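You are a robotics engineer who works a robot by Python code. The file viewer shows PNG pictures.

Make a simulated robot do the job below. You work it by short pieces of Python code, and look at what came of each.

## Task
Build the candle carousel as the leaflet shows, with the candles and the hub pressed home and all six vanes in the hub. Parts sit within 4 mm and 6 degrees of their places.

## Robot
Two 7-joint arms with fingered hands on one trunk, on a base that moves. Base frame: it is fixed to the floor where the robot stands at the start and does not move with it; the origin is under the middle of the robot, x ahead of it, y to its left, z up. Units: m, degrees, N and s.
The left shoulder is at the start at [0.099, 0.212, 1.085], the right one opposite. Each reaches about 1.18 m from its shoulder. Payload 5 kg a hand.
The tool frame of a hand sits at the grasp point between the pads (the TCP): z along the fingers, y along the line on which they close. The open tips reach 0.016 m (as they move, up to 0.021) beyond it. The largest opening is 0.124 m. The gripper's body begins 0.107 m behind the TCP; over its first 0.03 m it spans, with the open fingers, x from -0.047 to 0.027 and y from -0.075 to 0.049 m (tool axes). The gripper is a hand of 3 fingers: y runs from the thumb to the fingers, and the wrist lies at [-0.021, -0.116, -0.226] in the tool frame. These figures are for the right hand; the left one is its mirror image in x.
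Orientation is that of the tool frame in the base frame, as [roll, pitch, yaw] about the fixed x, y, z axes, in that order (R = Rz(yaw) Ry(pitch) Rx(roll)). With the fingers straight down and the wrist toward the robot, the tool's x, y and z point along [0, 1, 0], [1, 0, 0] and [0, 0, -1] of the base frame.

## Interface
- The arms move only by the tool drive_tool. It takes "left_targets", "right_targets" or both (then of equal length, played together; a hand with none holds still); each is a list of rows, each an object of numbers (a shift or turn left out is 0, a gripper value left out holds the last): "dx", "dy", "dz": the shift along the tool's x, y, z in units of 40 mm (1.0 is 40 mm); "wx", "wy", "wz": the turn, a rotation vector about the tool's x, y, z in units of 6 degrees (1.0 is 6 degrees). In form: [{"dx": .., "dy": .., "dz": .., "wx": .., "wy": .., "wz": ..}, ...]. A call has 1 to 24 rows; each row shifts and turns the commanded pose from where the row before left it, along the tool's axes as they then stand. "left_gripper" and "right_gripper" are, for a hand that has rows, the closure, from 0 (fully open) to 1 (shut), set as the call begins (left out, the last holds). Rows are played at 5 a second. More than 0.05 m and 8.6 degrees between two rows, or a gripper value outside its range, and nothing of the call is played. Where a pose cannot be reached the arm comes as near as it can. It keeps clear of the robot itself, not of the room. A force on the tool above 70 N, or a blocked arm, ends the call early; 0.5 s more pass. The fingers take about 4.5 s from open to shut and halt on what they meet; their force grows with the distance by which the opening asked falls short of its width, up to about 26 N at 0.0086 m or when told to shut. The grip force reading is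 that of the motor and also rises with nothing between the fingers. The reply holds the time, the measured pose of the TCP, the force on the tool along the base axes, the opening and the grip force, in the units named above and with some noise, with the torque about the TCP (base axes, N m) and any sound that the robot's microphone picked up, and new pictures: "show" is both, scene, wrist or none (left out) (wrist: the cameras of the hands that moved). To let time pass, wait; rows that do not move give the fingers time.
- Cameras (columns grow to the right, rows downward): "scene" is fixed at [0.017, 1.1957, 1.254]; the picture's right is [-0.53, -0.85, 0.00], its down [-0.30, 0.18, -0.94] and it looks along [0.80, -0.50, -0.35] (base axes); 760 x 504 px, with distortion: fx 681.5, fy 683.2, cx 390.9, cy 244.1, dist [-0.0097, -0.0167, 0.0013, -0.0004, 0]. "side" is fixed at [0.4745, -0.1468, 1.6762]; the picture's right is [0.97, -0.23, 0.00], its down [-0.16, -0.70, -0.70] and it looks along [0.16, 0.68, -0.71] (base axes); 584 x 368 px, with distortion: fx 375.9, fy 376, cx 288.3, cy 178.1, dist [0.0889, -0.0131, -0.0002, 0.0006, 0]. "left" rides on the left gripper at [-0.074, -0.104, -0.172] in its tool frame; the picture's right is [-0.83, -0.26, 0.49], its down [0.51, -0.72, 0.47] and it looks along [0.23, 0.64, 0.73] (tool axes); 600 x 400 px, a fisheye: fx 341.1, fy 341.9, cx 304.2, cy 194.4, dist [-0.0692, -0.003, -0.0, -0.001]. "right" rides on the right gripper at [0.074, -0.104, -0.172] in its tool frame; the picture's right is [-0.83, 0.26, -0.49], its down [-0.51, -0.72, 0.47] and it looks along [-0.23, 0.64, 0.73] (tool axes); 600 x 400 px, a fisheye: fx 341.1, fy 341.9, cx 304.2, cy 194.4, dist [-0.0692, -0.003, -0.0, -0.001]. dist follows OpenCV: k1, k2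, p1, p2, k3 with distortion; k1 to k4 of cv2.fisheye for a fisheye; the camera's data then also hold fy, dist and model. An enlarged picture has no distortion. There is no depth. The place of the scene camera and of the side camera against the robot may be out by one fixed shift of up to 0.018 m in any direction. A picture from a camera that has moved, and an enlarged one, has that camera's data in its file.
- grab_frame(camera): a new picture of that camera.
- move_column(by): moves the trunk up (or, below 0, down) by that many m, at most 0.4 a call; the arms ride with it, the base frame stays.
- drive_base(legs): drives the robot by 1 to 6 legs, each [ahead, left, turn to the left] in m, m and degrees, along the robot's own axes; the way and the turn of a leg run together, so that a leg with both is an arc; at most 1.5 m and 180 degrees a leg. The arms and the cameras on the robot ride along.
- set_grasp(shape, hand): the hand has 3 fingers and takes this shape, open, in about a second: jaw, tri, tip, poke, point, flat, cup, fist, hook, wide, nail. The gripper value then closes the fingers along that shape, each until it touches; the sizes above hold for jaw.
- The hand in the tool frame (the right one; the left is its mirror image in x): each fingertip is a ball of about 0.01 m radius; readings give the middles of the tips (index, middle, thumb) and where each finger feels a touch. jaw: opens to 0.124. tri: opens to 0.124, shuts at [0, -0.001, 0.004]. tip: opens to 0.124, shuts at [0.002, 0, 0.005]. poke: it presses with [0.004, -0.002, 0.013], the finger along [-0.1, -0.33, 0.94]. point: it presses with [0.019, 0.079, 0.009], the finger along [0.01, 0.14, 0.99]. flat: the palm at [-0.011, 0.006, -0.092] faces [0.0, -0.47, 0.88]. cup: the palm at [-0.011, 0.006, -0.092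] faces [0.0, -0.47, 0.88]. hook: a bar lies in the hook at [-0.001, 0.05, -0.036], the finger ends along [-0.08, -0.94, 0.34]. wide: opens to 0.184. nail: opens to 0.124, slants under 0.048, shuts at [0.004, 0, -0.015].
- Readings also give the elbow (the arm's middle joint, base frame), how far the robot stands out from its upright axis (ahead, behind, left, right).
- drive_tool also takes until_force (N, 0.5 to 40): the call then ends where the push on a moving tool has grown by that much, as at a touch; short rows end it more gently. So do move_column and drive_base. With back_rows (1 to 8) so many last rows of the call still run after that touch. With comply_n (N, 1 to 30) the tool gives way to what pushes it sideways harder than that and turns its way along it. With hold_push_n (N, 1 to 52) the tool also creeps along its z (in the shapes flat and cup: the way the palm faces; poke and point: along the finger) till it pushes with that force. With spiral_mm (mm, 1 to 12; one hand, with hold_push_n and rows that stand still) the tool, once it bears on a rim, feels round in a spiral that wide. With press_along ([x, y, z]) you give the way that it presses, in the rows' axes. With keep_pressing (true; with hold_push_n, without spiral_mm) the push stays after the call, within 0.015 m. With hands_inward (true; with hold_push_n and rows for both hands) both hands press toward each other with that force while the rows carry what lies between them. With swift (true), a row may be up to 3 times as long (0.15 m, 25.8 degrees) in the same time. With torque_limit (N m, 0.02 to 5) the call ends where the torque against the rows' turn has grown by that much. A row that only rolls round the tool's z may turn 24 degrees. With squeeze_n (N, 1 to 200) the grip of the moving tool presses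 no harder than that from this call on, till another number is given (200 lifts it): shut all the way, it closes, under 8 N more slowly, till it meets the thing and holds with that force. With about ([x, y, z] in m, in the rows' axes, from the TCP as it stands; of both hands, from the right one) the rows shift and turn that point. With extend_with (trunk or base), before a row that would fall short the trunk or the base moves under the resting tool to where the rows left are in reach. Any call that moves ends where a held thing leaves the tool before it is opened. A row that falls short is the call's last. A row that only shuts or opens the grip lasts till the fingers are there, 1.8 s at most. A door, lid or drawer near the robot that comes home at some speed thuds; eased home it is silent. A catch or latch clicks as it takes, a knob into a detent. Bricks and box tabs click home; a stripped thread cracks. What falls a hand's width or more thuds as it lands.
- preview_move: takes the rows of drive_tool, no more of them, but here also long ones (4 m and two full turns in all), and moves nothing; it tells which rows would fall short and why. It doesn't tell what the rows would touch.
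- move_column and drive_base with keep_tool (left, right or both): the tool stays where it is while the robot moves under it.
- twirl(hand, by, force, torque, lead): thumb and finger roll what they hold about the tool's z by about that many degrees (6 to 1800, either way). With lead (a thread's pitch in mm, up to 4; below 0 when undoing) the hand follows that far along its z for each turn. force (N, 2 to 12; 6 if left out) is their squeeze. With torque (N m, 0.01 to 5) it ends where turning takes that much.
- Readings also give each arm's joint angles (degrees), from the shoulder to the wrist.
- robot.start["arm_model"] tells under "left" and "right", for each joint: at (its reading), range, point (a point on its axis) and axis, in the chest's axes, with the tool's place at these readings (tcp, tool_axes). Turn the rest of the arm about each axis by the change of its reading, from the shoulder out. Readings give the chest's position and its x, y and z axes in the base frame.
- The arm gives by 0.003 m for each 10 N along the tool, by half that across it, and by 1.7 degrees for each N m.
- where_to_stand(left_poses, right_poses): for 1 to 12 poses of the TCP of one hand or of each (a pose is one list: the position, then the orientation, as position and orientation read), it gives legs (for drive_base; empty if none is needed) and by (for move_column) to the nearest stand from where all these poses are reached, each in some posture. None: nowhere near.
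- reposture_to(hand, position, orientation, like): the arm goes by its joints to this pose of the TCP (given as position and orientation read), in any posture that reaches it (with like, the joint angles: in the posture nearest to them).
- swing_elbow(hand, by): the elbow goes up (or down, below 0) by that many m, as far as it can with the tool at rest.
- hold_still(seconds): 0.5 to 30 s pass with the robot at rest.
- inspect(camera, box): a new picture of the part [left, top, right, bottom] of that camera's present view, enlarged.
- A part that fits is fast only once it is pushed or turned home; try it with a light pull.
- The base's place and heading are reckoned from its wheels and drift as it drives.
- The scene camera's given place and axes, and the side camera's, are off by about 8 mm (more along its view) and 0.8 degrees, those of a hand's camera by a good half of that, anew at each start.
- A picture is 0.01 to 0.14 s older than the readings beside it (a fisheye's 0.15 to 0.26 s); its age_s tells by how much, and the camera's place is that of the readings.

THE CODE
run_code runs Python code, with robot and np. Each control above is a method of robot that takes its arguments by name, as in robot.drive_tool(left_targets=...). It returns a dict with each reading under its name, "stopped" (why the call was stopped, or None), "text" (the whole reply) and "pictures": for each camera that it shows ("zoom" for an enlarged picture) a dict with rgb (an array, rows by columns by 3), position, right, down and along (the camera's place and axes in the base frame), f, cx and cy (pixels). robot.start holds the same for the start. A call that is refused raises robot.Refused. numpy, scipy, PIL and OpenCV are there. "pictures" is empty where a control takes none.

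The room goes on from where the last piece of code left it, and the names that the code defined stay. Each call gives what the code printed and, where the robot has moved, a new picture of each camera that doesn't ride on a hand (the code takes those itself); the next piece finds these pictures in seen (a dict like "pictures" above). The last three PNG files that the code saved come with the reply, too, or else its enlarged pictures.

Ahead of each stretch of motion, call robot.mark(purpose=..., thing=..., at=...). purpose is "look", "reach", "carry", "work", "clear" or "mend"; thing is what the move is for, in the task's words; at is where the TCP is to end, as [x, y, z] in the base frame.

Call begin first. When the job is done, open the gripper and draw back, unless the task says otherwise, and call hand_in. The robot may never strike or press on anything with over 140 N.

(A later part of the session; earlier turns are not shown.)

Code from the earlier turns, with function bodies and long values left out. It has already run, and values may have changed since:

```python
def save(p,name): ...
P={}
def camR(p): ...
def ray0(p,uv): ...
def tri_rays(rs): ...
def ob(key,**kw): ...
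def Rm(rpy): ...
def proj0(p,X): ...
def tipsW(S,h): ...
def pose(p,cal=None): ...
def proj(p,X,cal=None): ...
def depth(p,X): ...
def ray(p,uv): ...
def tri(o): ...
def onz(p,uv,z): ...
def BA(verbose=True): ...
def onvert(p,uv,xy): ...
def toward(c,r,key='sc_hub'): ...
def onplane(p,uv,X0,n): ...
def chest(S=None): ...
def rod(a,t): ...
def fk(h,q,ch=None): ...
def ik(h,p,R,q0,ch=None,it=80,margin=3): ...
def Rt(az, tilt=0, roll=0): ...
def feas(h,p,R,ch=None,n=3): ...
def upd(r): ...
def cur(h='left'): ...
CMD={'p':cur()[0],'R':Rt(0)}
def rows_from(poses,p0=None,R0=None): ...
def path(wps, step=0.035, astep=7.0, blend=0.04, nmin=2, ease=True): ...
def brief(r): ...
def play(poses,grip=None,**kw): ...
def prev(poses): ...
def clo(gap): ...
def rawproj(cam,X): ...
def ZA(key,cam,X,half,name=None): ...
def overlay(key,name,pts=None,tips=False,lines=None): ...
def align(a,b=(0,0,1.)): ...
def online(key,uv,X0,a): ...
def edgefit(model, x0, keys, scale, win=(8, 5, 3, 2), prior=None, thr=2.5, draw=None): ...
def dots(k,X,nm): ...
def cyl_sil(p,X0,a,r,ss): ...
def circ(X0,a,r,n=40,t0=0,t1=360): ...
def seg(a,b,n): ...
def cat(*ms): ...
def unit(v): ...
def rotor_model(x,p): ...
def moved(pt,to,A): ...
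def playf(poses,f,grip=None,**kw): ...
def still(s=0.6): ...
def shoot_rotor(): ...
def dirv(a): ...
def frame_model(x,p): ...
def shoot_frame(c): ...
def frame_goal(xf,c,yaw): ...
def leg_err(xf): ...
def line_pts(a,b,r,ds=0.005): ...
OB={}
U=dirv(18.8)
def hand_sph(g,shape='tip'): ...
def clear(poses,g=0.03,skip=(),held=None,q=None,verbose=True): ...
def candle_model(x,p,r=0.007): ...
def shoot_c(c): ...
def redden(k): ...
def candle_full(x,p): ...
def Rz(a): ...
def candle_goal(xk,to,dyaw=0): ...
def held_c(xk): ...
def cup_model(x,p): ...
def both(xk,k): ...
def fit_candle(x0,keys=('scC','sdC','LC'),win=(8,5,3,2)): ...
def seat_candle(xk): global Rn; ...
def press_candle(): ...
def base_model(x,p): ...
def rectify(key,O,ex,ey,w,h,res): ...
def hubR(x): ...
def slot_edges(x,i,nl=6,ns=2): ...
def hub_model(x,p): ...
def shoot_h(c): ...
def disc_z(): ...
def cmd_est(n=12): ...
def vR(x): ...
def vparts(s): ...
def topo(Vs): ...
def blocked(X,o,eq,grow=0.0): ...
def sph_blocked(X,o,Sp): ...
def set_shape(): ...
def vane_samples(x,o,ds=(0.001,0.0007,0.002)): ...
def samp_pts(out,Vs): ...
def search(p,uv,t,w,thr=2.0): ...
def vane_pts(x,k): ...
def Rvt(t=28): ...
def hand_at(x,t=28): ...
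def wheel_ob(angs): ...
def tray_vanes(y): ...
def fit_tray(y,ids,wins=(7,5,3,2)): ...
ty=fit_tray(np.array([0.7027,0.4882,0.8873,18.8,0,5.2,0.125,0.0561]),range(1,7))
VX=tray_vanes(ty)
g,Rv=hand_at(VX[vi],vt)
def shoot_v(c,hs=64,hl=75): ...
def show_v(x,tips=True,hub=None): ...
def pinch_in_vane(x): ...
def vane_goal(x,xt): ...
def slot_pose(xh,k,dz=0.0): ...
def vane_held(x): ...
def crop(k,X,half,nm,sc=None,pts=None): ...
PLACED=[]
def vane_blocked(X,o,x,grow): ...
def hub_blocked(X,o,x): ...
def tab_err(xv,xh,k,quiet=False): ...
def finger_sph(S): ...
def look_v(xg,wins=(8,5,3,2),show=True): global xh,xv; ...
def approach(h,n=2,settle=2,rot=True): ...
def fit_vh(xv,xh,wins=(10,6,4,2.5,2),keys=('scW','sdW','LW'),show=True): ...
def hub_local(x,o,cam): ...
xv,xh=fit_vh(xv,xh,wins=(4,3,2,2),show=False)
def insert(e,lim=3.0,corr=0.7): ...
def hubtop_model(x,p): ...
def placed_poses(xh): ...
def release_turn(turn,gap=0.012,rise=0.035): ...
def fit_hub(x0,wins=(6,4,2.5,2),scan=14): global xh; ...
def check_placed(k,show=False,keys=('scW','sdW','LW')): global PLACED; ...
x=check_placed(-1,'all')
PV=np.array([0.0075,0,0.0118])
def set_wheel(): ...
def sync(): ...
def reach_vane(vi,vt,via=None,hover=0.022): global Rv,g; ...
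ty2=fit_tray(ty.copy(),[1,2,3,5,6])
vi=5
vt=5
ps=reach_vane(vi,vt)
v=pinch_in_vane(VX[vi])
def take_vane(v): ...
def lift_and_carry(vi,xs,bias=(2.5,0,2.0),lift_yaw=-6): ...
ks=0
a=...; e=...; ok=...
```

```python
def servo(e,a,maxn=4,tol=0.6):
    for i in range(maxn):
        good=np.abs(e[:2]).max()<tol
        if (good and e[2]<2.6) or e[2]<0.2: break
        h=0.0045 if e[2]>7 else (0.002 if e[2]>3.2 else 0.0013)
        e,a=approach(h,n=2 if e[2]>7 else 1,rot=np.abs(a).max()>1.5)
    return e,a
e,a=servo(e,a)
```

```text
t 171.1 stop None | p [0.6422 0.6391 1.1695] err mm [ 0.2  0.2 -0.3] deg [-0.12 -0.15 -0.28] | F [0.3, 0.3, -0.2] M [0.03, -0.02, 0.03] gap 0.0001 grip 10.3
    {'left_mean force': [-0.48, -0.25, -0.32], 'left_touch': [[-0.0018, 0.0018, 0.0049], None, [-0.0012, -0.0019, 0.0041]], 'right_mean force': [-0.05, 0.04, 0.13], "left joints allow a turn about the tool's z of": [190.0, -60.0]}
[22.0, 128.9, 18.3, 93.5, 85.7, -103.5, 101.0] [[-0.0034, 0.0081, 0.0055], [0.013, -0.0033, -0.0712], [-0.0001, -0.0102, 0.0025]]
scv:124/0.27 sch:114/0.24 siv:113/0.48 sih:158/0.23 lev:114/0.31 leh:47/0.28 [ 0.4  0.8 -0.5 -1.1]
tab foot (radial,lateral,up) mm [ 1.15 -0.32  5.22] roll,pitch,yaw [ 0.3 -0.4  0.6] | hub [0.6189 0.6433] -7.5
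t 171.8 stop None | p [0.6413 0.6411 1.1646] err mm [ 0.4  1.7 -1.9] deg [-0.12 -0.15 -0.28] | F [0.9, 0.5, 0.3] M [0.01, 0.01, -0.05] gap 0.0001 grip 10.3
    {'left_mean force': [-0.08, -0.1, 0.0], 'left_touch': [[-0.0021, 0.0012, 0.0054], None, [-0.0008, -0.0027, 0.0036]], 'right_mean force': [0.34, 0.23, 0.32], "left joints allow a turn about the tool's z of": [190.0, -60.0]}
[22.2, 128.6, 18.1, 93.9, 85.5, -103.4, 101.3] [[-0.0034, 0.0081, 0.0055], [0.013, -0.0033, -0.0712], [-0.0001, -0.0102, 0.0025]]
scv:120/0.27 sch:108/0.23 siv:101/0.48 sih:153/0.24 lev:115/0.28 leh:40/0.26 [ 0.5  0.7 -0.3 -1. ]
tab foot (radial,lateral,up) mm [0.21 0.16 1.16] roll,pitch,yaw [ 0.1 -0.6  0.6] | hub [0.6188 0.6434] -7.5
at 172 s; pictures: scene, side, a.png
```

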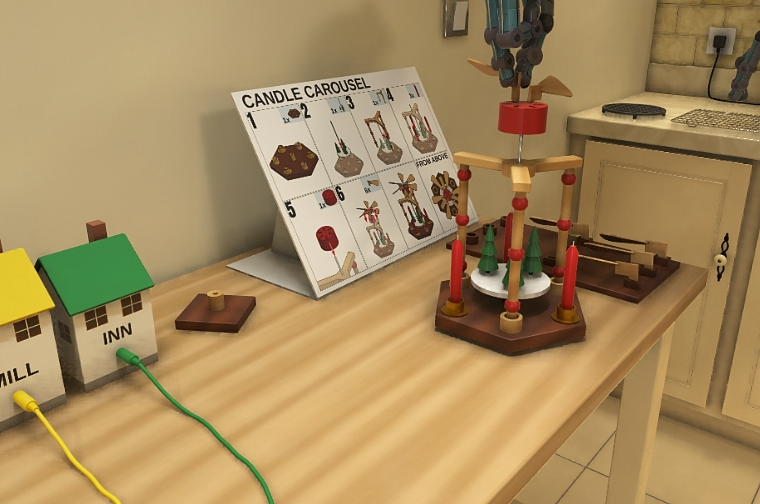

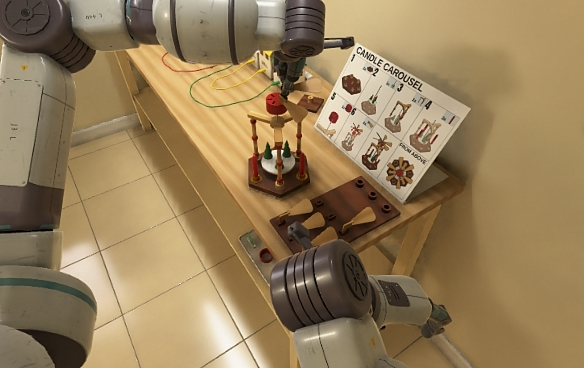

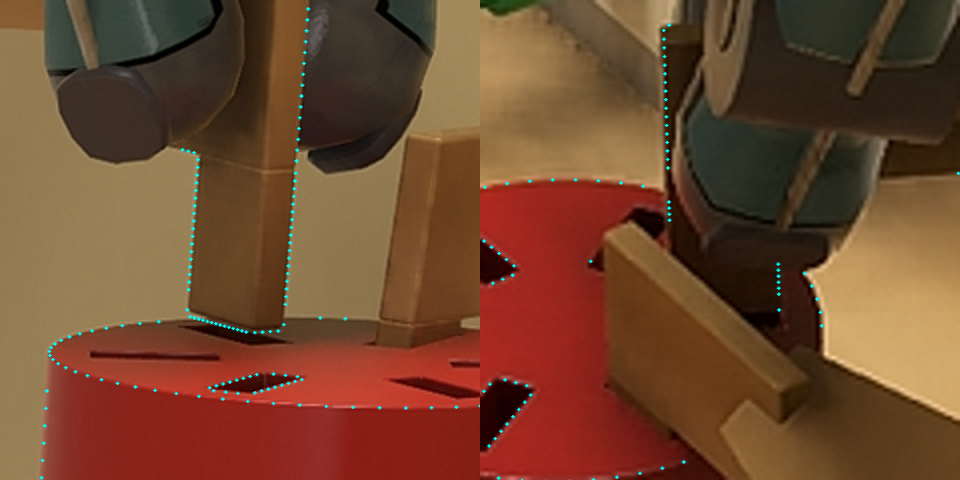

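```python
def insert(e,lim=3.0,corr=0.7):
    Rs=vR(slot_pose(xh,ks));p0=CMD['p'].copy();Rn=CMD['R'];z0=cur()[0][2];d=-Rs[:,:2]@e[:2]/1000*corr
    depth_=0.014+e[2]/1000+0.006;zs=[0.0015,0.0035,0.006]+list(np.linspace(0.009,depth_,6))
    robot.mark(purpose='work',thing='vane',at=list(p0-[0,0,depth_-0.006]))
    r=playf([(p0+d-[0,0,z],Rn) for z in zs],lim);dz=z0-cur()[0][2];print('travel',dz)
    return look_v(xv-[0,0,dz,0,0,0])
e,a=insert(e);save(P['scW'],'b.png');save(P['LW'],'c.png');pinch_in_vane(xv);sync()
```

```text
t 173.9 stop stopped in row 8 (left hand): the force on the tool changed by as much as was asked; the commanded pose now lies on the row's line, as far along as the tool got | p [0.6397 0.6403 1.1514] err mm [-1.  1.  6.] deg [-0.12 -0.15 -0.28] | F [0.5, -0.5, 0.0] M [0.01, -0.01, -0.03] gap 0.0001 grip 9.9
    {'left_touch': [[-0.0023, 0.0023, 0.0032], None, [-0.0011, -0.0023, 0.0046]], "left joints allow a turn about the tool's z of": [200.0, -60.0], 'stopped in row 8 (left hand)': "the force on the tool changed by as much as was asked; the commanded pose now lies on the row's line, as far along as the tool got"}
travel 0.0132000000000001
scv:71/0.33 sch:108/0.26 siv:76/0.38 sih:149/0.24 lev:106/0.29 leh:18/0.17 [ 0.5  0.7  0.1 -0.8]
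tab foot (radial,lateral,up) mm [  0.37   0.17 -13.01] roll,pitch,yaw [ 0.7 -0.6  0.6] | hub [0.6177 0.6436] -7.6
pinch in vane frame mm [ 5.8 -0.6 10. ]
sync mm [-0.6  0.5 -2.5] meas-est [-0.4  0.5  0.6]
at 174 s; pictures: scene, side, a.png, b.png, c.png
```

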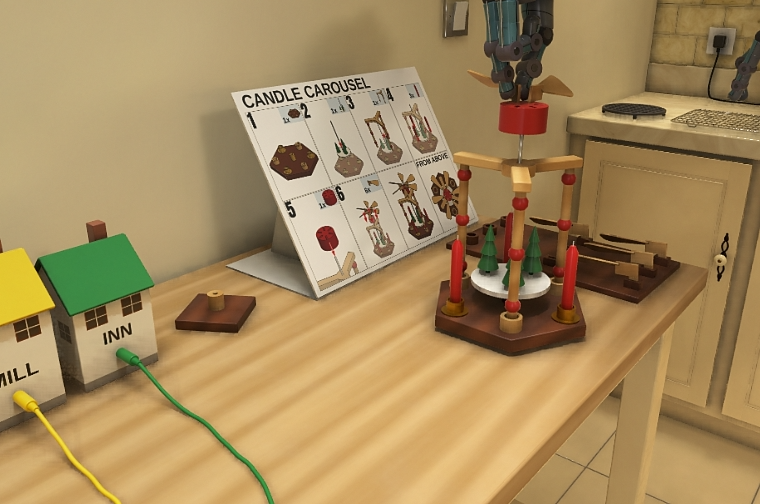

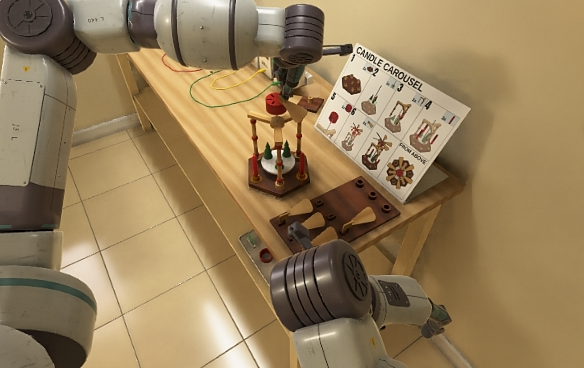

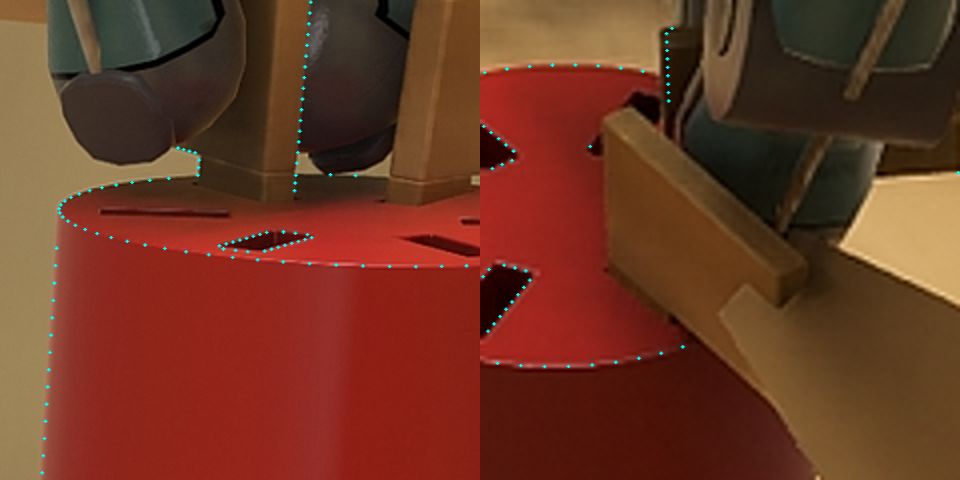

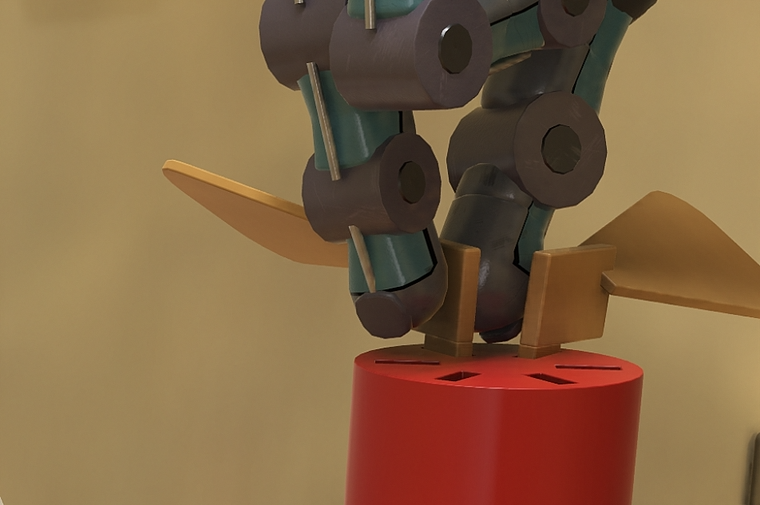

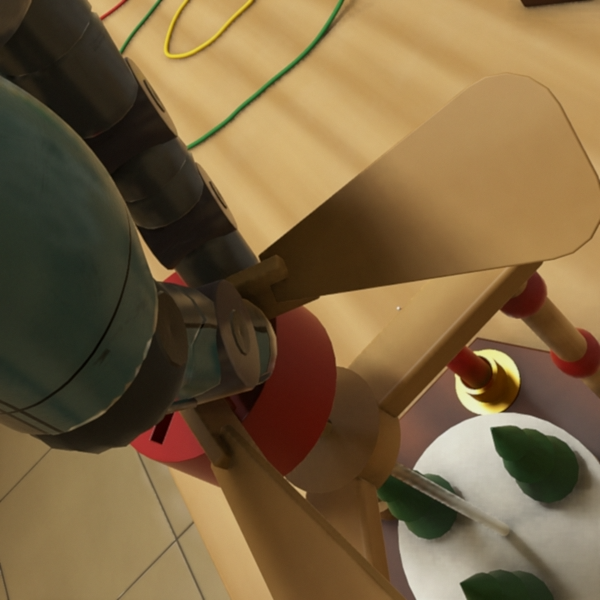

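```python
def sync():
    ce=cmd_est(6).mean(0);print('sync mm',((ce-CMD['p'])*1000).round(1),'meas-est',((cur()[0]-ce)*1000).round(1));CMD['p']=ce
AX=np.array([0.6185,0.6445,0])
def turn_held(turn):
    global xh,xv
    p0=CMD['p'].copy();R0=CMD['R'];pm=cur()[0];c0=np.r_[xh[:2],0];rel=np.r_[(pm-c0)[:2],0];cs=p0-rel;ce=np.r_[AX[:2],p0[2]+0.0005]
    n=int(np.ceil(abs(turn)/7))+2;w=np.array([min(1,(k+.7)/2.5,(n-k-.3)/2.5) for k in range(n)]);f=np.cumsum(w)/w.sum()
    arc=[(cs+(ce-cs)*a+Rz(turn*a)@rel,Rz(turn*a)@R0) for a in f]
    robot.mark(purpose='work',thing='hub',at=list(arc[-1][0]))
    r=play(arc+[arc[-1]])
    xh=np.r_[AX[:2],xh[2],0,0,xh[5]+turn];xg=slot_pose(xh,ks,xv[2]-xh[2]+cur()[0][2]-pm[2])
    return look_v(xg,wins=(14,10,6,4,2.5,2))
sync();e,a=turn_held(-79.5);save(P['scW'],'b.png');save(P['LW'],'c.png');pinch_in_vane(xv)
```

```text
sync mm [-0.6  0.5 -2.5] meas-est [-0.4  0.5  0.6]
t 177.1 stop None | p [0.6185 0.6205 1.1524] err mm [-0.8 -1.8  1.1] deg [-0.24 -0.03 -0.19] | F [-0.5, -0.1, -0.4] M [0.01, -0.01, 0.0] gap 0.0001 grip 10.2
    {'left_touch': [[-0.0017, 0.0025, 0.0047], None, [-0.0013, -0.0021, 0.004]], "left joints allow a turn about the tool's z of": [180.0, -170.0]}
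scv:47/0.19 sch:124/0.26 siv:107/0.40 sih:47/0.29 lev:88/0.27 leh:18/0.23 [ 0.3  0.2  0.1 -0.8]
tab foot (radial,lateral,up) mm [  0.36   0.27 -11.5 ] roll,pitch,yaw [ 2.  -0.1 -1.1] | hub [0.6169 0.6426] -85.3
pinch in vane frame mm [5.5 0.2 9.6]
at 177 s; pictures: scene, side, a.png, b.png, c.png
```

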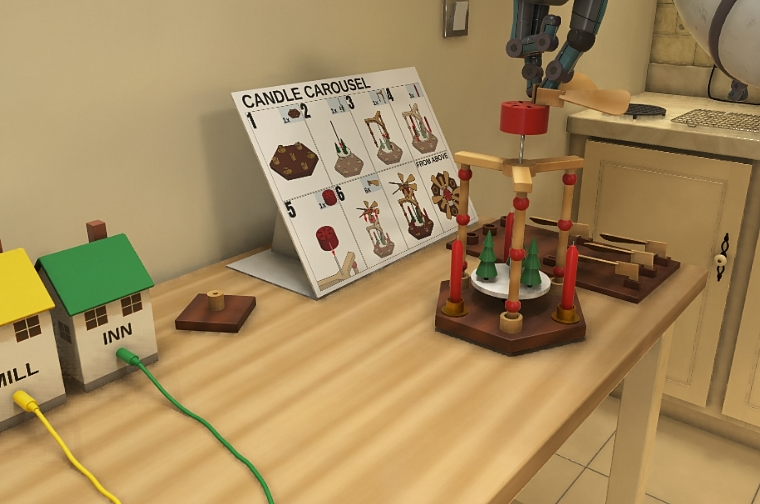

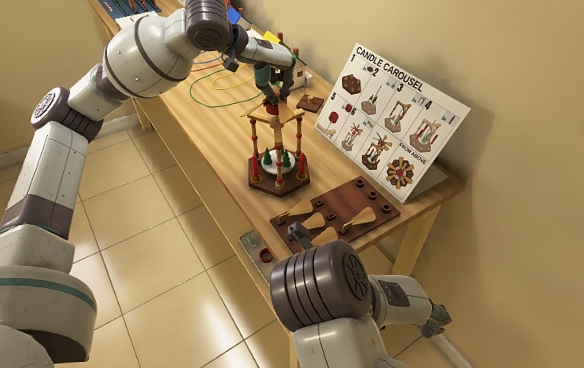

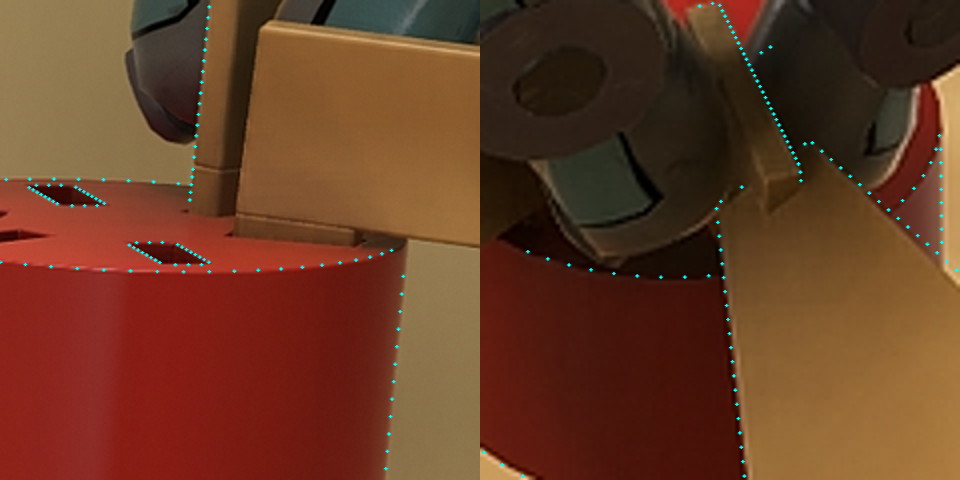

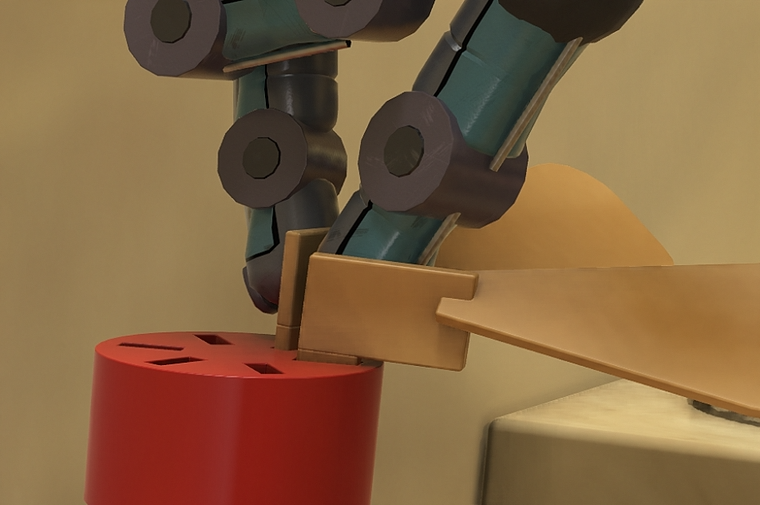

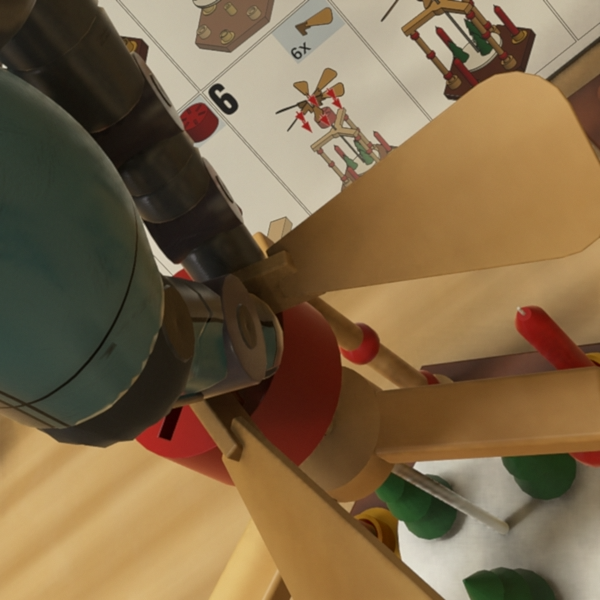

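```python
def reseat(e,a):
    Rs=vR(slot_pose(xh,ks));A=Rs@rod([1,0,0],np.radians(-a[0]))@Rs.T if abs(a[0])>0.8 else np.eye(3)
    p1,R1=moved(xv[:3],xv[:3]+np.r_[(AX[:2]-xh[:2])*0.6,0],A);z0=cur()[0][2];need=(14+e[2])/1000
    robot.mark(purpose='work',thing='vane',at=list(p1-[0,0,need]))
    r=playf([(p1-[0,0,z],R1) for z in np.arange(0.0015,need+0.006,0.0013)],2.5)
    return look_v(xv-[0,0,z0-cur()[0][2],a[0],0,0])
def release(gap=0.012,rise=0.038,out=0.002):
    p0=CMD['p'].copy();R0=CMD['R'];ro=dirv(xh[5]+60*ks)
    robot.mark(purpose='clear',thing='vane',at=list(p0+[0,0,rise]))
    r=play([(p0-[0,0,0.0005],R0)],grip=clo(gap));print(r['left_fingertips'])
    shoot_v(np.r_[xh[:2],1.15],hl=105);save(P['LW'],'a.png')
    r=play([(p0+ro*out*min(1,z/0.006)+[0,0,z],R0) for z in(0.002,0.006,0.012,0.02,0.03,rise)])
e,a=reseat(e,a)
if e[2]<-12.6:
    release();PLACED.append(ks);fit_hub(xh,scan=14)
    for k in PLACED: check_placed(k)
```

```text
t 178.3 stop stopped in row 4 (left hand): the force on the tool changed by as much as was asked; the commanded pose now lies on the row's line, as far along as the tool got | p [0.62   0.6224 1.151 ] err mm [-0.7 -1.1  7.7] deg [-0.04 -0.1  -0.03] | F [-0.1, 0.6, 0.6] M [-0.03, 0.02, 0.0] gap 0.0001 grip 10.2
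    {'left_touch': [[-0.0024, 0.0016, 0.0042], None, [-0.0008, -0.0032, 0.0057]], "left joints allow a turn about the tool's z of": [170.0, -170.0], 'stopped in row 4 (left hand)': "the force on the tool changed by as much as was asked; the commanded pose now lies on the row's line, as far along as the tool got"}
scv:47/0.34 sch:122/0.25 siv:112/0.49 sih:45/0.28 lev:49/0.48 leh:13/0.93 [ 0.2  0.3  0.3 -0.9]
tab foot (radial,lateral,up) mm [  0.82   1.26 -13.71] roll,pitch,yaw [ 2.  -0.6 -1.7] | hub [0.6179 0.6434] -85.5
t 179.9 stop None | p [0.6202 0.6229 1.151 ] err mm [-0.5 -0.6  1.7] deg [-0.04 -0.1  -0.03] | F [0.8, -0.4, 2.4] M [0.01, 0.06, 0.01] gap 0.0146 grip 0.1
    {'left_touch': [None, None, [-0.0022, -0.0221, 0.0157]], "left joints allow a turn about the tool's z of": [170.0, -170.0]}
[[-0.0022, 0.0158, 0.0054], [0.0136, -0.003, -0.06], [0.0001, -0.0191, 0.0035]]
t 181.5 stop None | p [0.6206 0.6183 1.1861] err mm [-0.2 -3.2 -1.7] deg [ 0.06 -0.07 -0.03] | F [-0.4, 0.2, 0.0] M [0.05, 0.01, 0.0] gap 0.0133 grip 0.0
    {"left joints allow a turn about the tool's z of": [160.0, -170.0]}
[(-100.3, 169), (-86.7, 255), (-86.6, 255), (-86.6, 254), (-74.1, 156)]
hub [  0.6182   0.6433   1.134    0.0053  -0.0014 -86.6637]
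scv:106/0.23 sch:148/0.25 siv:134/0.47 sih:128/0.25 lev:77/0.29 leh:52/0.24 [ 0.3  0.6  0.  -1. ]
vane -1 tab foot (radial,lateral,up) mm [ -0.89   0.26 -13.77] roll,pitch,yaw [3.5 3.8 0.7] | hub [0.6182 0.6434] -86.6
   total deg 5.2
scv:90/0.42 sch:147/0.24 siv:128/0.41 sih:122/0.22 lev:39/0.29 leh:21/0.78 [ 0.4  0.3  0.6 -0.8]
vane 0 tab foot (radial,lateral,up) mm [ -0.18  -0.25 -14.13] roll,pitch,yaw [-2.8  2.9 -0.4] | hub [0.6179 0.6437] -86.6
   total deg 4.0
at 182 s; pictures: scene, side, a.png, b.png, c.png
```

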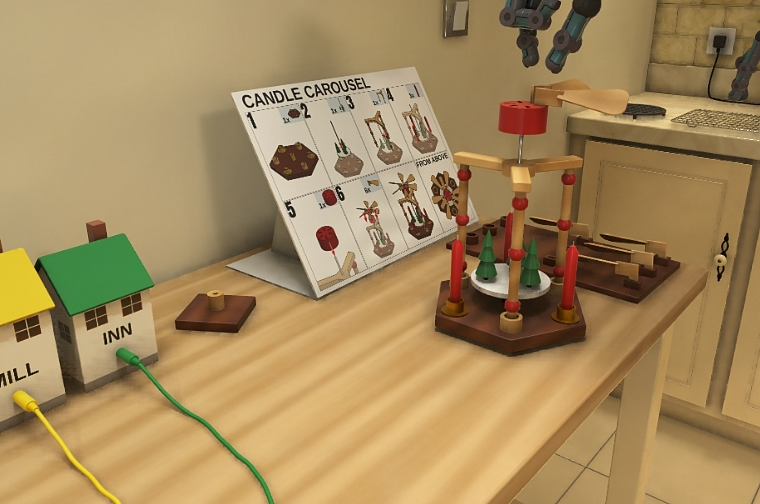

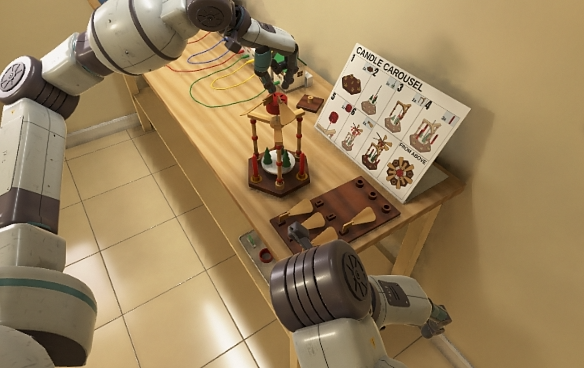

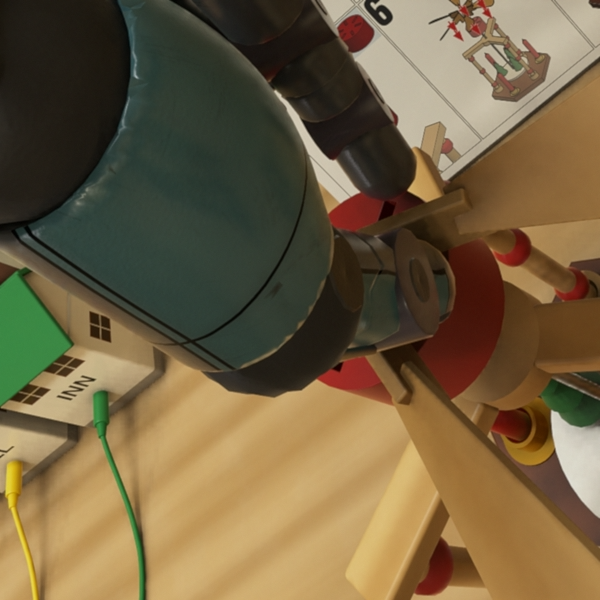

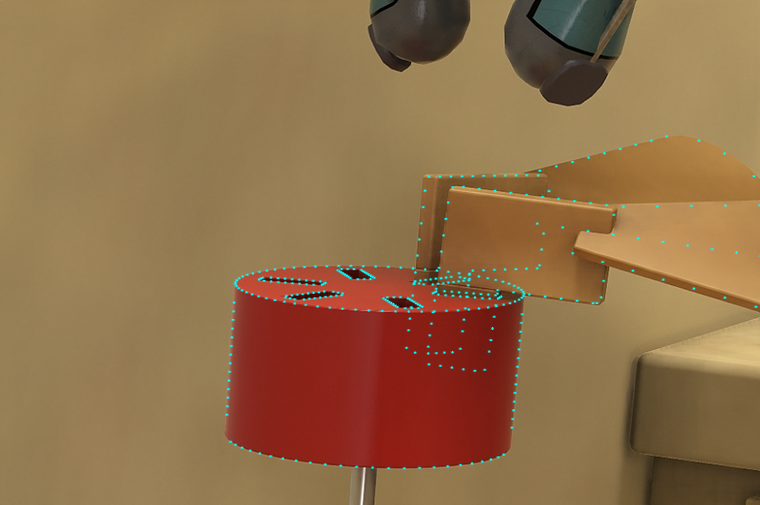

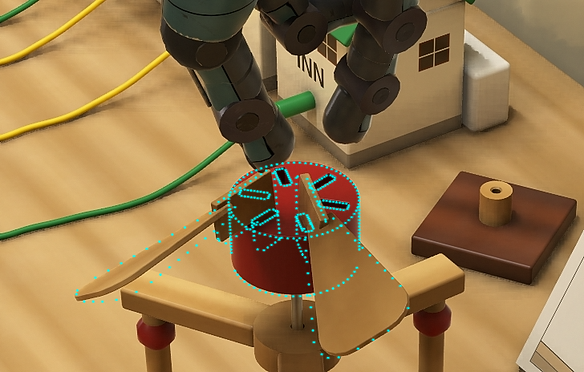

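```python
PV=np.array([0.0085,0,0.0136])
vi=6;vt=0;ks=1;ps=reach_vane(vi,vt)
assert ps
robot.mark(purpose='reach',thing='vane',at=list(g))
r=play((ps+[ps[-1]])[:24],grip=clo(0.019));v=pinch_in_vane(VX[vi]);print(r['left_joint angles'])
shoot_v(VX[vi][:3]+U*0.025+[0,0,0.015]);show_v(VX[vi])
```

```text
16
{'V2': (43, 15, 4), 'V3': (28, 15, 4), 'hub': (41, 0, 0), 'wheel': (23, 0, 0)} q [ -19.  144.   42.   89.  103. -108.  149.] elbow [0.44 0.47 1.29]
t 185.3 stop None | p [0.7455 0.3845 0.9264] err mm [-1.2 -1.3  0.3] deg [ 0.03  0.17 -0.32] | F [-0.3, 0.2, 0.6] M [0.02, -0.02, 0.02] gap 0.0185 grip 0.1
    {"left joints allow a turn about the tool's z of": [310.0, -30.0]}
pinch in vane frame mm [ 5.  -0.9 35.7]
[-16.6, 146.3, 37.7, 89.2, 105.9, -104.4, 148.6]
at 185 s; pictures: scene, side, a.png, b.png, c.png
```

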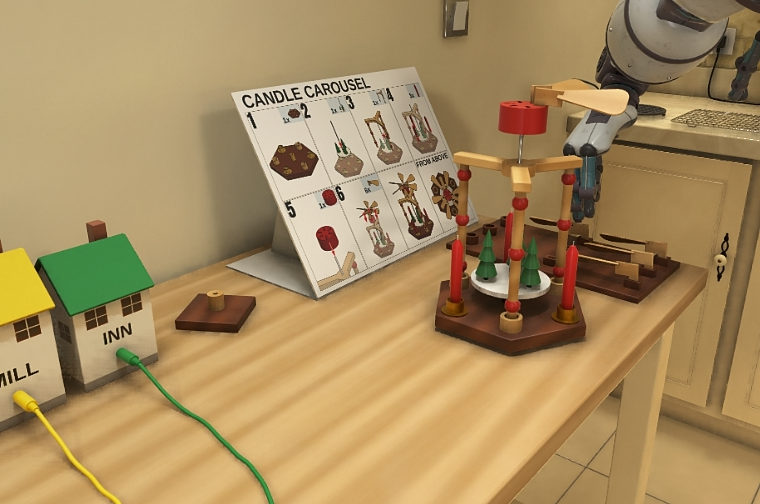

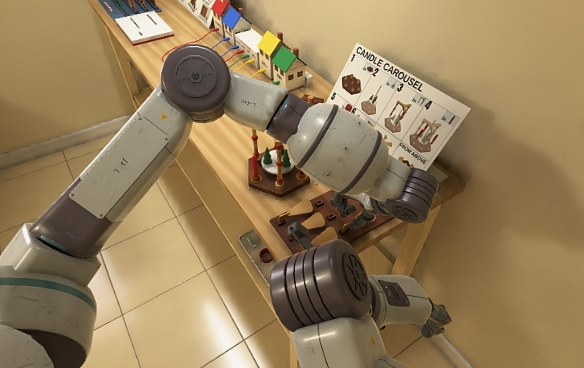

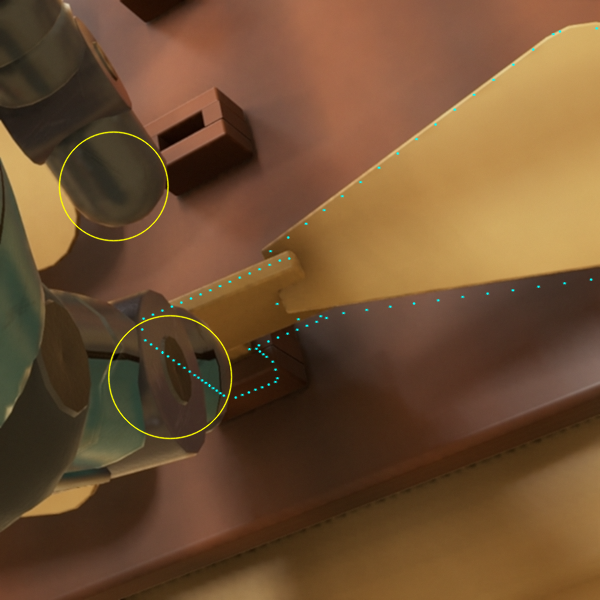

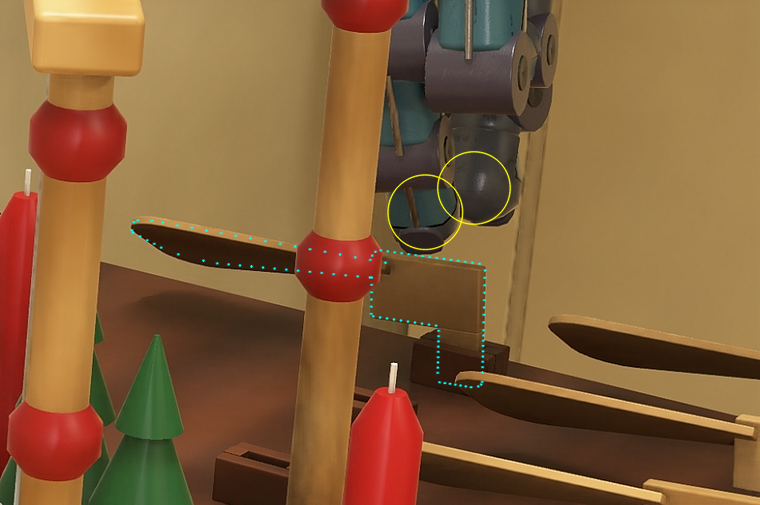

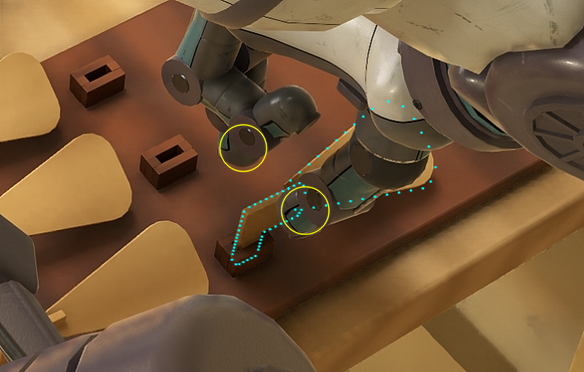

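```python
def do_pick_and_hover(v,bias=(2.0,0,3.0),lift_yaw=-8):
    global e,a
    ok=take_vane(v);print(ok)
    if ok:
        xs=slot_pose(xh,ks,0.016+0.009);ok=lift_and_carry(vi,xs,bias,lift_yaw);print(ok)
        if ok: e,a=look_v(xs,wins=(14,10,6,4,2.5,2),show='all');pinch_in_vane(xv)
    if not ok: shoot_v(VX[vi][:3]+U*0.025+[0,0,0.015]);show_v(VX[vi])
    return ok
ok=do_pick_and_hover(v)
```

```text
t 186.4 stop None | p [0.7471 0.3861 0.9023] err mm [-0.9 -0.7 -0.8] deg [ 0.03  0.17 -0.32] | F [-0.2, 1.5, 0.8] M [-0.02, -0.01, 0.03] gap 0.0185 grip 0.0
    {"left joints allow a turn about the tool's z of": [310.0, -30.0]}
pinch in vane frame mm [ 9.1  0.1 11.9]
False
at 186 s; pictures: scene, side, a.png, b.png, c.png
```

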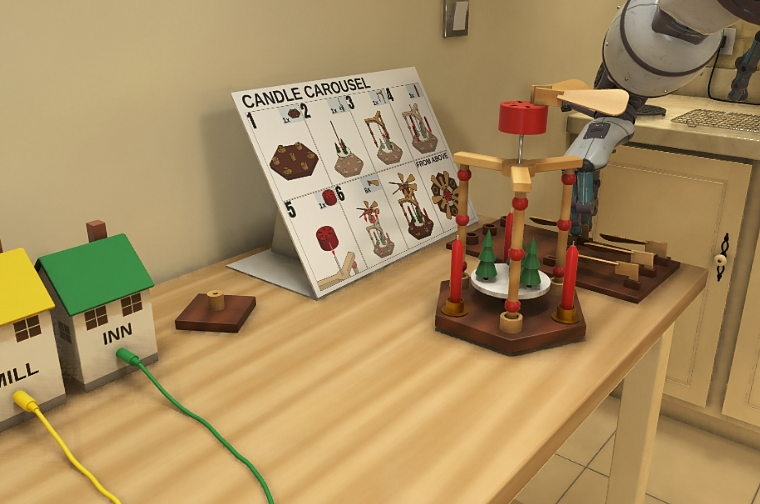

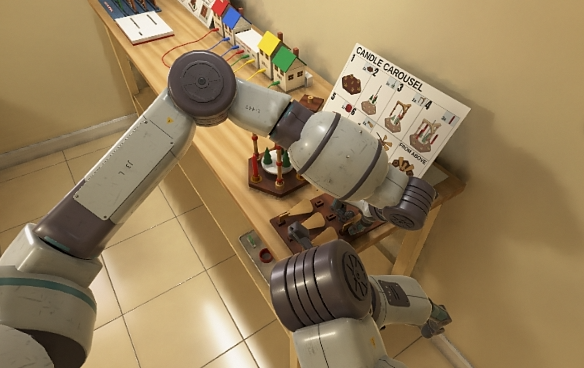

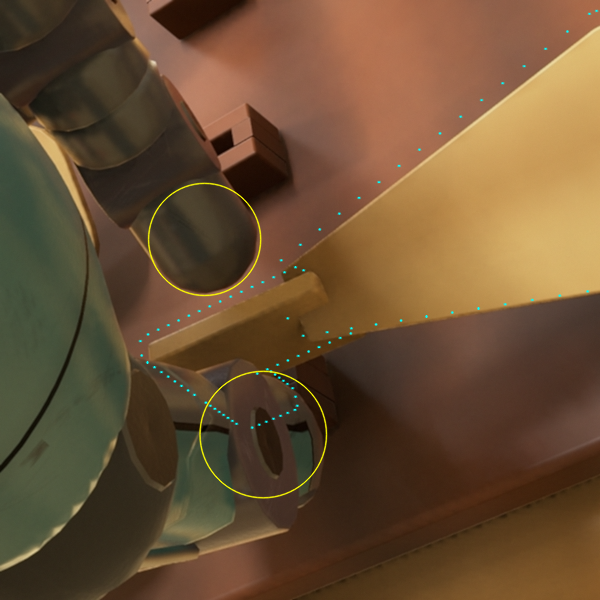

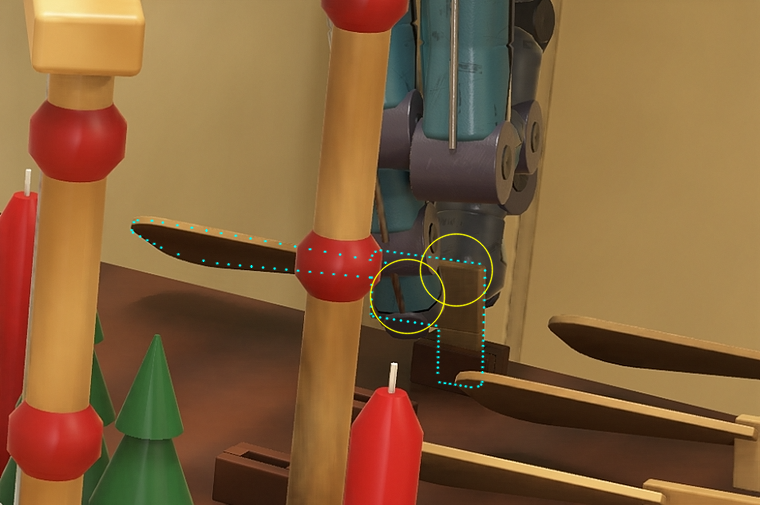

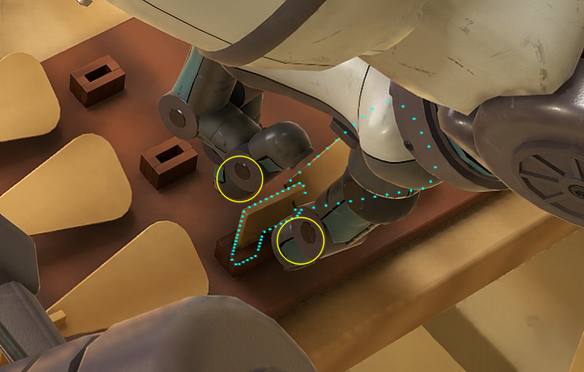

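```python
def take_vane(v):
    R=vR(VX[vi])
    if v[2]>20:
        d=R@(PV-v/1000);lat=R[:,1]*(R[:,1]@d);g1=CMD['p']+d-0.4*lat
        robot.mark(purpose='reach',thing='vane',at=list(g1))
        r=play(path([(g1,Rv)],step=0.012));v=pinch_in_vane(VX[vi])
        if r['stopped']: return False
    dv=PV*1000-v
    if np.abs(dv).max()>3.5: return False
    dv=np.where(np.abs(dv)>1.2,dv*0.85,0);g1=CMD['p']+R@dv/1000
    r=play([(g1,Rv)]*4,grip=1.0,squeeze_n=10);print(r['left_fingertips']);pinch_in_vane(VX[vi]);return r.get('left_touch') is not None
ok=do_pick_and_hover(pinch_in_vane(VX[vi]))
```

```text
pinch in vane frame mm [ 9.1  0.1 11.9]
t 187.7 stop None | p [0.7462 0.3861 0.9046] err mm [-1.9 -0.8  0. ] deg [ 0.03  0.17 -0.42] | F [-0.4, -0.9, 0.1] M [-0.03, 0.0, -0.03] gap 0.0015 grip 9.9
    {'left_mean force': [-0.25, -0.17, 0.19], 'left_touch': [[-0.0022, 0.0025, 0.0037], None, [-0.001, -0.0032, 0.0045]], 'right_mean force': [0.12, 0.43, 0.13], "left joints allow a turn about the tool's z of": [310.0, -30.0]}
[[-0.0036, 0.0089, 0.0052], [0.0126, -0.0041, -0.0588], [0.0001, -0.0112, 0.0032]]
pinch in vane frame mm [ 8.1  0.4 14.1]
True
17
{'shaft': (28, 16, 19), 'V2': (43, 0, 19), 'V3': (24, 0, 19), 'hub': (4, 16, 19), 'wheel': (3, 16, 19)} q [  22.  112.   35.  102.   70. -105.   86.] elbow [0.18 0.65 1.27]
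t 189.0 stop None | p [0.7486 0.3859 0.9239] err mm [-1.1 -1.5  0.2] deg [-0.06  0.13 -0.31] | F [-0.5, 0.0, -0.4] M [-0.02, -0.01, -0.02] gap 0.0023 grip 9.9
    {'left_touch': [[-0.0021, 0.0014, 0.0038], None, [-0.001, -0.0018, 0.0044]], "left joints allow a turn about the tool's z of": [310.0, -30.0]}
t 193.3 stop None | p [0.6409 0.634  1.1773] err mm [-0.   2.1 -0. ] deg [ 0.05  0.13 -0.04] | F [-0.1, -0.7, -0.2] M [-0.01, -0.03, -0.01] gap 0.002 grip 9.9
    {'left_mean force': [0.02, -0.3, -0.08], 'left_touch': [[-0.0022, 0.002, 0.0036], None, [-0.002, -0.002, 0.0039]], 'right_mean force': [0.09, 0.35, 0.0], "left joints allow a turn about the tool's z of": [200.0, -100.0]}
[[-0.0033, 0.0093, 0.0051], [0.012, -0.0034, -0.0707], [-0.0002, -0.0097, 0.0028]] [25.7, 114.2, 29.6, 101.7, 72.3, -102.0, 86.8]
True
scv:107/0.30 sch:121/0.25 siv:143/0.28 sih:105/0.24 lev:98/0.65 leh:54/0.27 [ 0.5  0.5 -0.  -1.1]
tab foot (radial,lateral,up) mm [ 1.62  1.48 10.92] roll,pitch,yaw [ 1.2  0.1 -0.3] | hub [0.6182 0.6435] -86.6
pinch in vane frame mm [ 6.9  0.6 12.1]
at 193 s; pictures: scene, side, a.png, b.png, c.png
```

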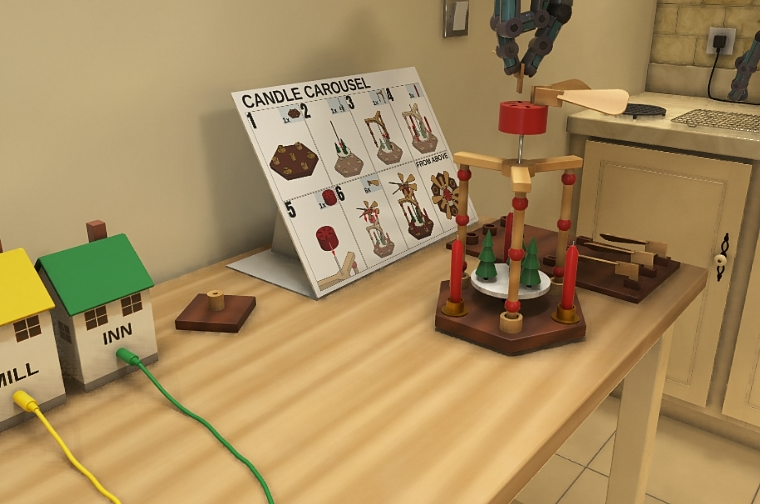

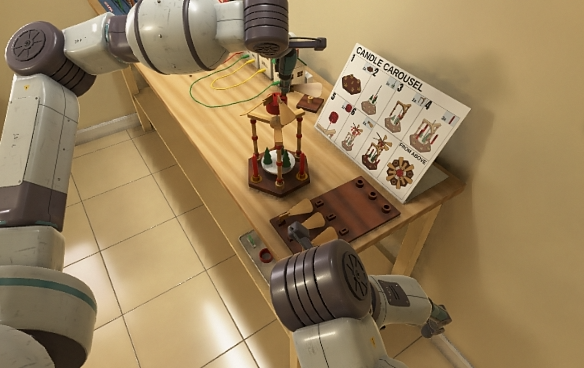

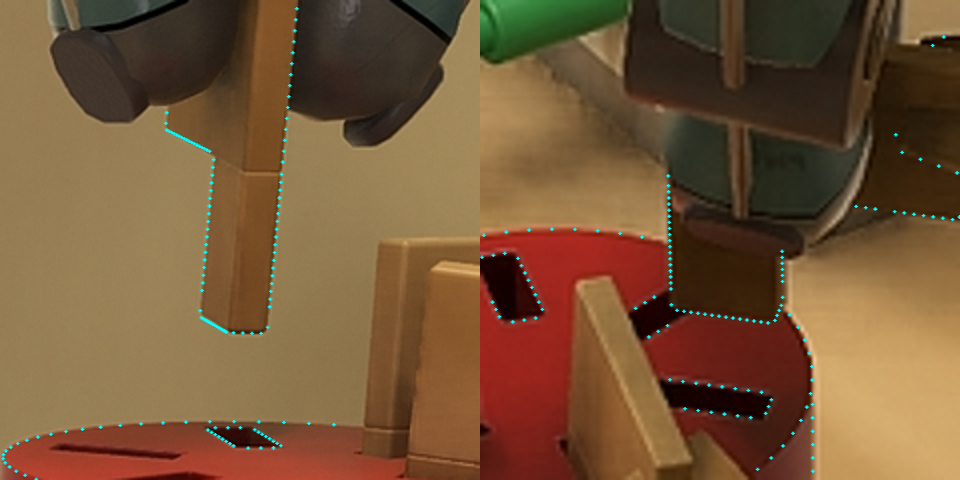

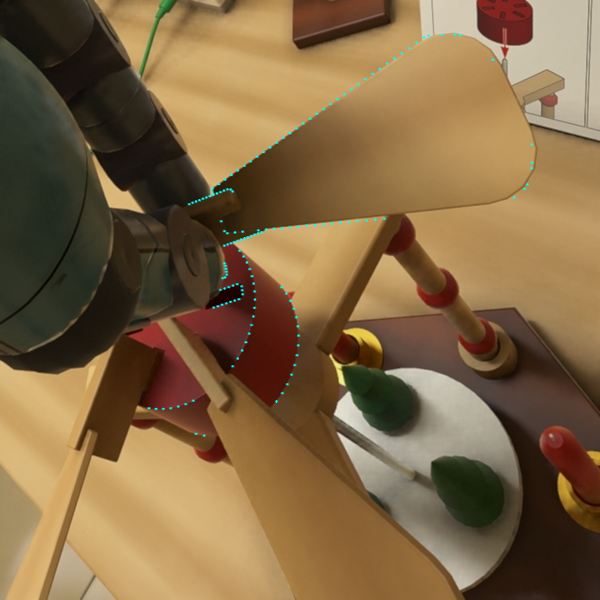

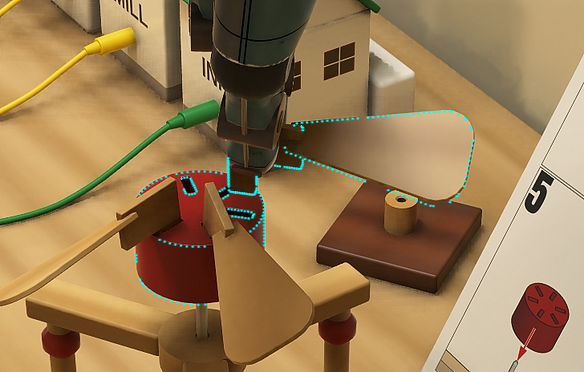

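```python
e,a=servo(e,a)
if np.abs(e[:2]).max()<0.75:
    e,a=insert(e);save(P['scW'],'b.png')
```

```text
t 194.2 stop None | p [0.6382 0.6306 1.172 ] err mm [-0.6 -0.7  1.2] deg [ 0.05  0.13 -0.04] | F [-0.3, 0.2, -0.4] M [-0.02, 0.02, 0.0] gap 0.002 grip 10.6
    {'left_mean force': [-0.21, 0.22, 0.08], 'left_touch': [[-0.0015, 0.002, 0.0039], None, [-0.0019, -0.0012, 0.004]], 'right_mean force': [-0.05, -0.28, -0.01], "left joints allow a turn about the tool's z of": [210.0, -110.0]}
[26.1, 113.4, 29.2, 102.8, 71.8, -102.2, 87.3] [[-0.0033, 0.0093, 0.0051], [0.012, -0.0034, -0.0707], [-0.0002, -0.0097, 0.0028]]
scv:106/0.24 sch:121/0.23 siv:135/0.42 sih:91/0.25 lev:94/0.52 leh:43/0.26 [ 0.4  0.4  0.  -0.9]
tab foot (radial,lateral,up) mm [-0.95 -1.06  3.96] roll,pitch,yaw [ 1.1  0.  -0.1] | hub [0.6181 0.6435] -86.6
t 194.9 stop None | p [0.6389 0.6292 1.1689] err mm [-1.2 -2.7  0.1] deg [ 0.05  0.13 -0.04] | F [0.4, -0.3, -0.1] M [0.03, 0.0, -0.03] gap 0.002 grip 10.0
    {'left_mean force': [0.28, 0.17, -0.13], 'left_touch': [[-0.0024, 0.0028, 0.0039], None, [-0.0028, -0.002, 0.0043]], 'right_mean force': [-0.18, 0.14, -0.1], "left joints allow a turn about the tool's z of": [210.0, -110.0]}
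[25.8, 113.4, 29.2, 102.9, 71.8, -102.1, 87.6] [[-0.0033, 0.0093, 0.0051], [0.012, -0.0034, -0.0707], [-0.0002, -0.0097, 0.0028]]
scv:112/0.21 sch:112/0.25 siv:134/0.33 sih:80/0.25 lev:97/0.52 leh:34/0.28 [ 0.4  0.6 -0.1 -1.2]
tab foot (radial,lateral,up) mm [ 0.46 -1.11  1.6 ] roll,pitch,yaw [ 1.2  0.  -0.3] | hub [0.6182 0.6434] -86.6
t 195.6 stop None | p [0.6396 0.632  1.1675] err mm [-0.6 -1.1 -1. ] deg [ 0.05  0.13 -0.04] | F [0.4, 0.1, -0.3] M [0.04, -0.01, -0.01] gap 0.002 grip 9.9
    {'left_mean force': [0.15, 0.2, 0.31], 'left_touch': [[-0.0015, 0.0018, 0.0038], None, [-0.0019, -0.0022, 0.0036]], 'right_mean force': [-0.17, -0.24, 0.01], "left joints allow a turn about the tool's z of": [210.0, -110.0]}
[25.8, 113.4, 29.2, 102.7, 71.8, -102.0, 87.5] [[-0.0033, 0.0093, 0.0051], [0.012, -0.0034, -0.0707], [-0.0002, -0.0097, 0.0028]]
scv:108/0.25 sch:111/0.26 siv:141/0.38 sih:87/0.24 lev:94/0.57 leh:36/0.28 [ 0.4  0.5 -0.1 -1.2]
tab foot (radial,lateral,up) mm [ 0.5  -0.17  1.71] roll,pitch,yaw [ 1.3  0.3 -0.1] | hub [0.6182 0.6434] -86.6
t 198.0 stop stopped in row 9 (left hand): the force on the tool changed by as much as was asked; the commanded pose now lies on the row's line, as far along as the tool got | p [0.6398 0.6316 1.1526] err mm [-0.2 -1.7  5.9] deg [ 0.05  0.13 -0.04] | F [-0.1, 0.4, 0.2] M [-0.02, 0.01, 0.02] gap 0.002 grip 10.1
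    {'left_touch': [[-0.0012, 0.0018, 0.0047], None, [-0.0027, -0.0023, 0.0041]], "left joints allow a turn about the tool's z of": [230.0, -110.0], 'stopped in row 9 (left hand)': "the force on the tool changed by as much as was asked; the commanded pose now lies on the row's line, as far along as the tool got"}
travel 0.014899999999999913
scv:51/0.22 sch:106/0.23 siv:93/0.40 sih:63/0.24 lev:94/0.42 leh:15/0.02 [ 0.3  0.3  0.3 -1. ]
tab foot (radial,lateral,up) mm [  0.83  -0.05 -14.23] roll,pitch,yaw [1.5 0.4 0.6] | hub [0.6185 0.6434] -86.6
at 198 s; pictures: scene, side, a.png, b.png
```

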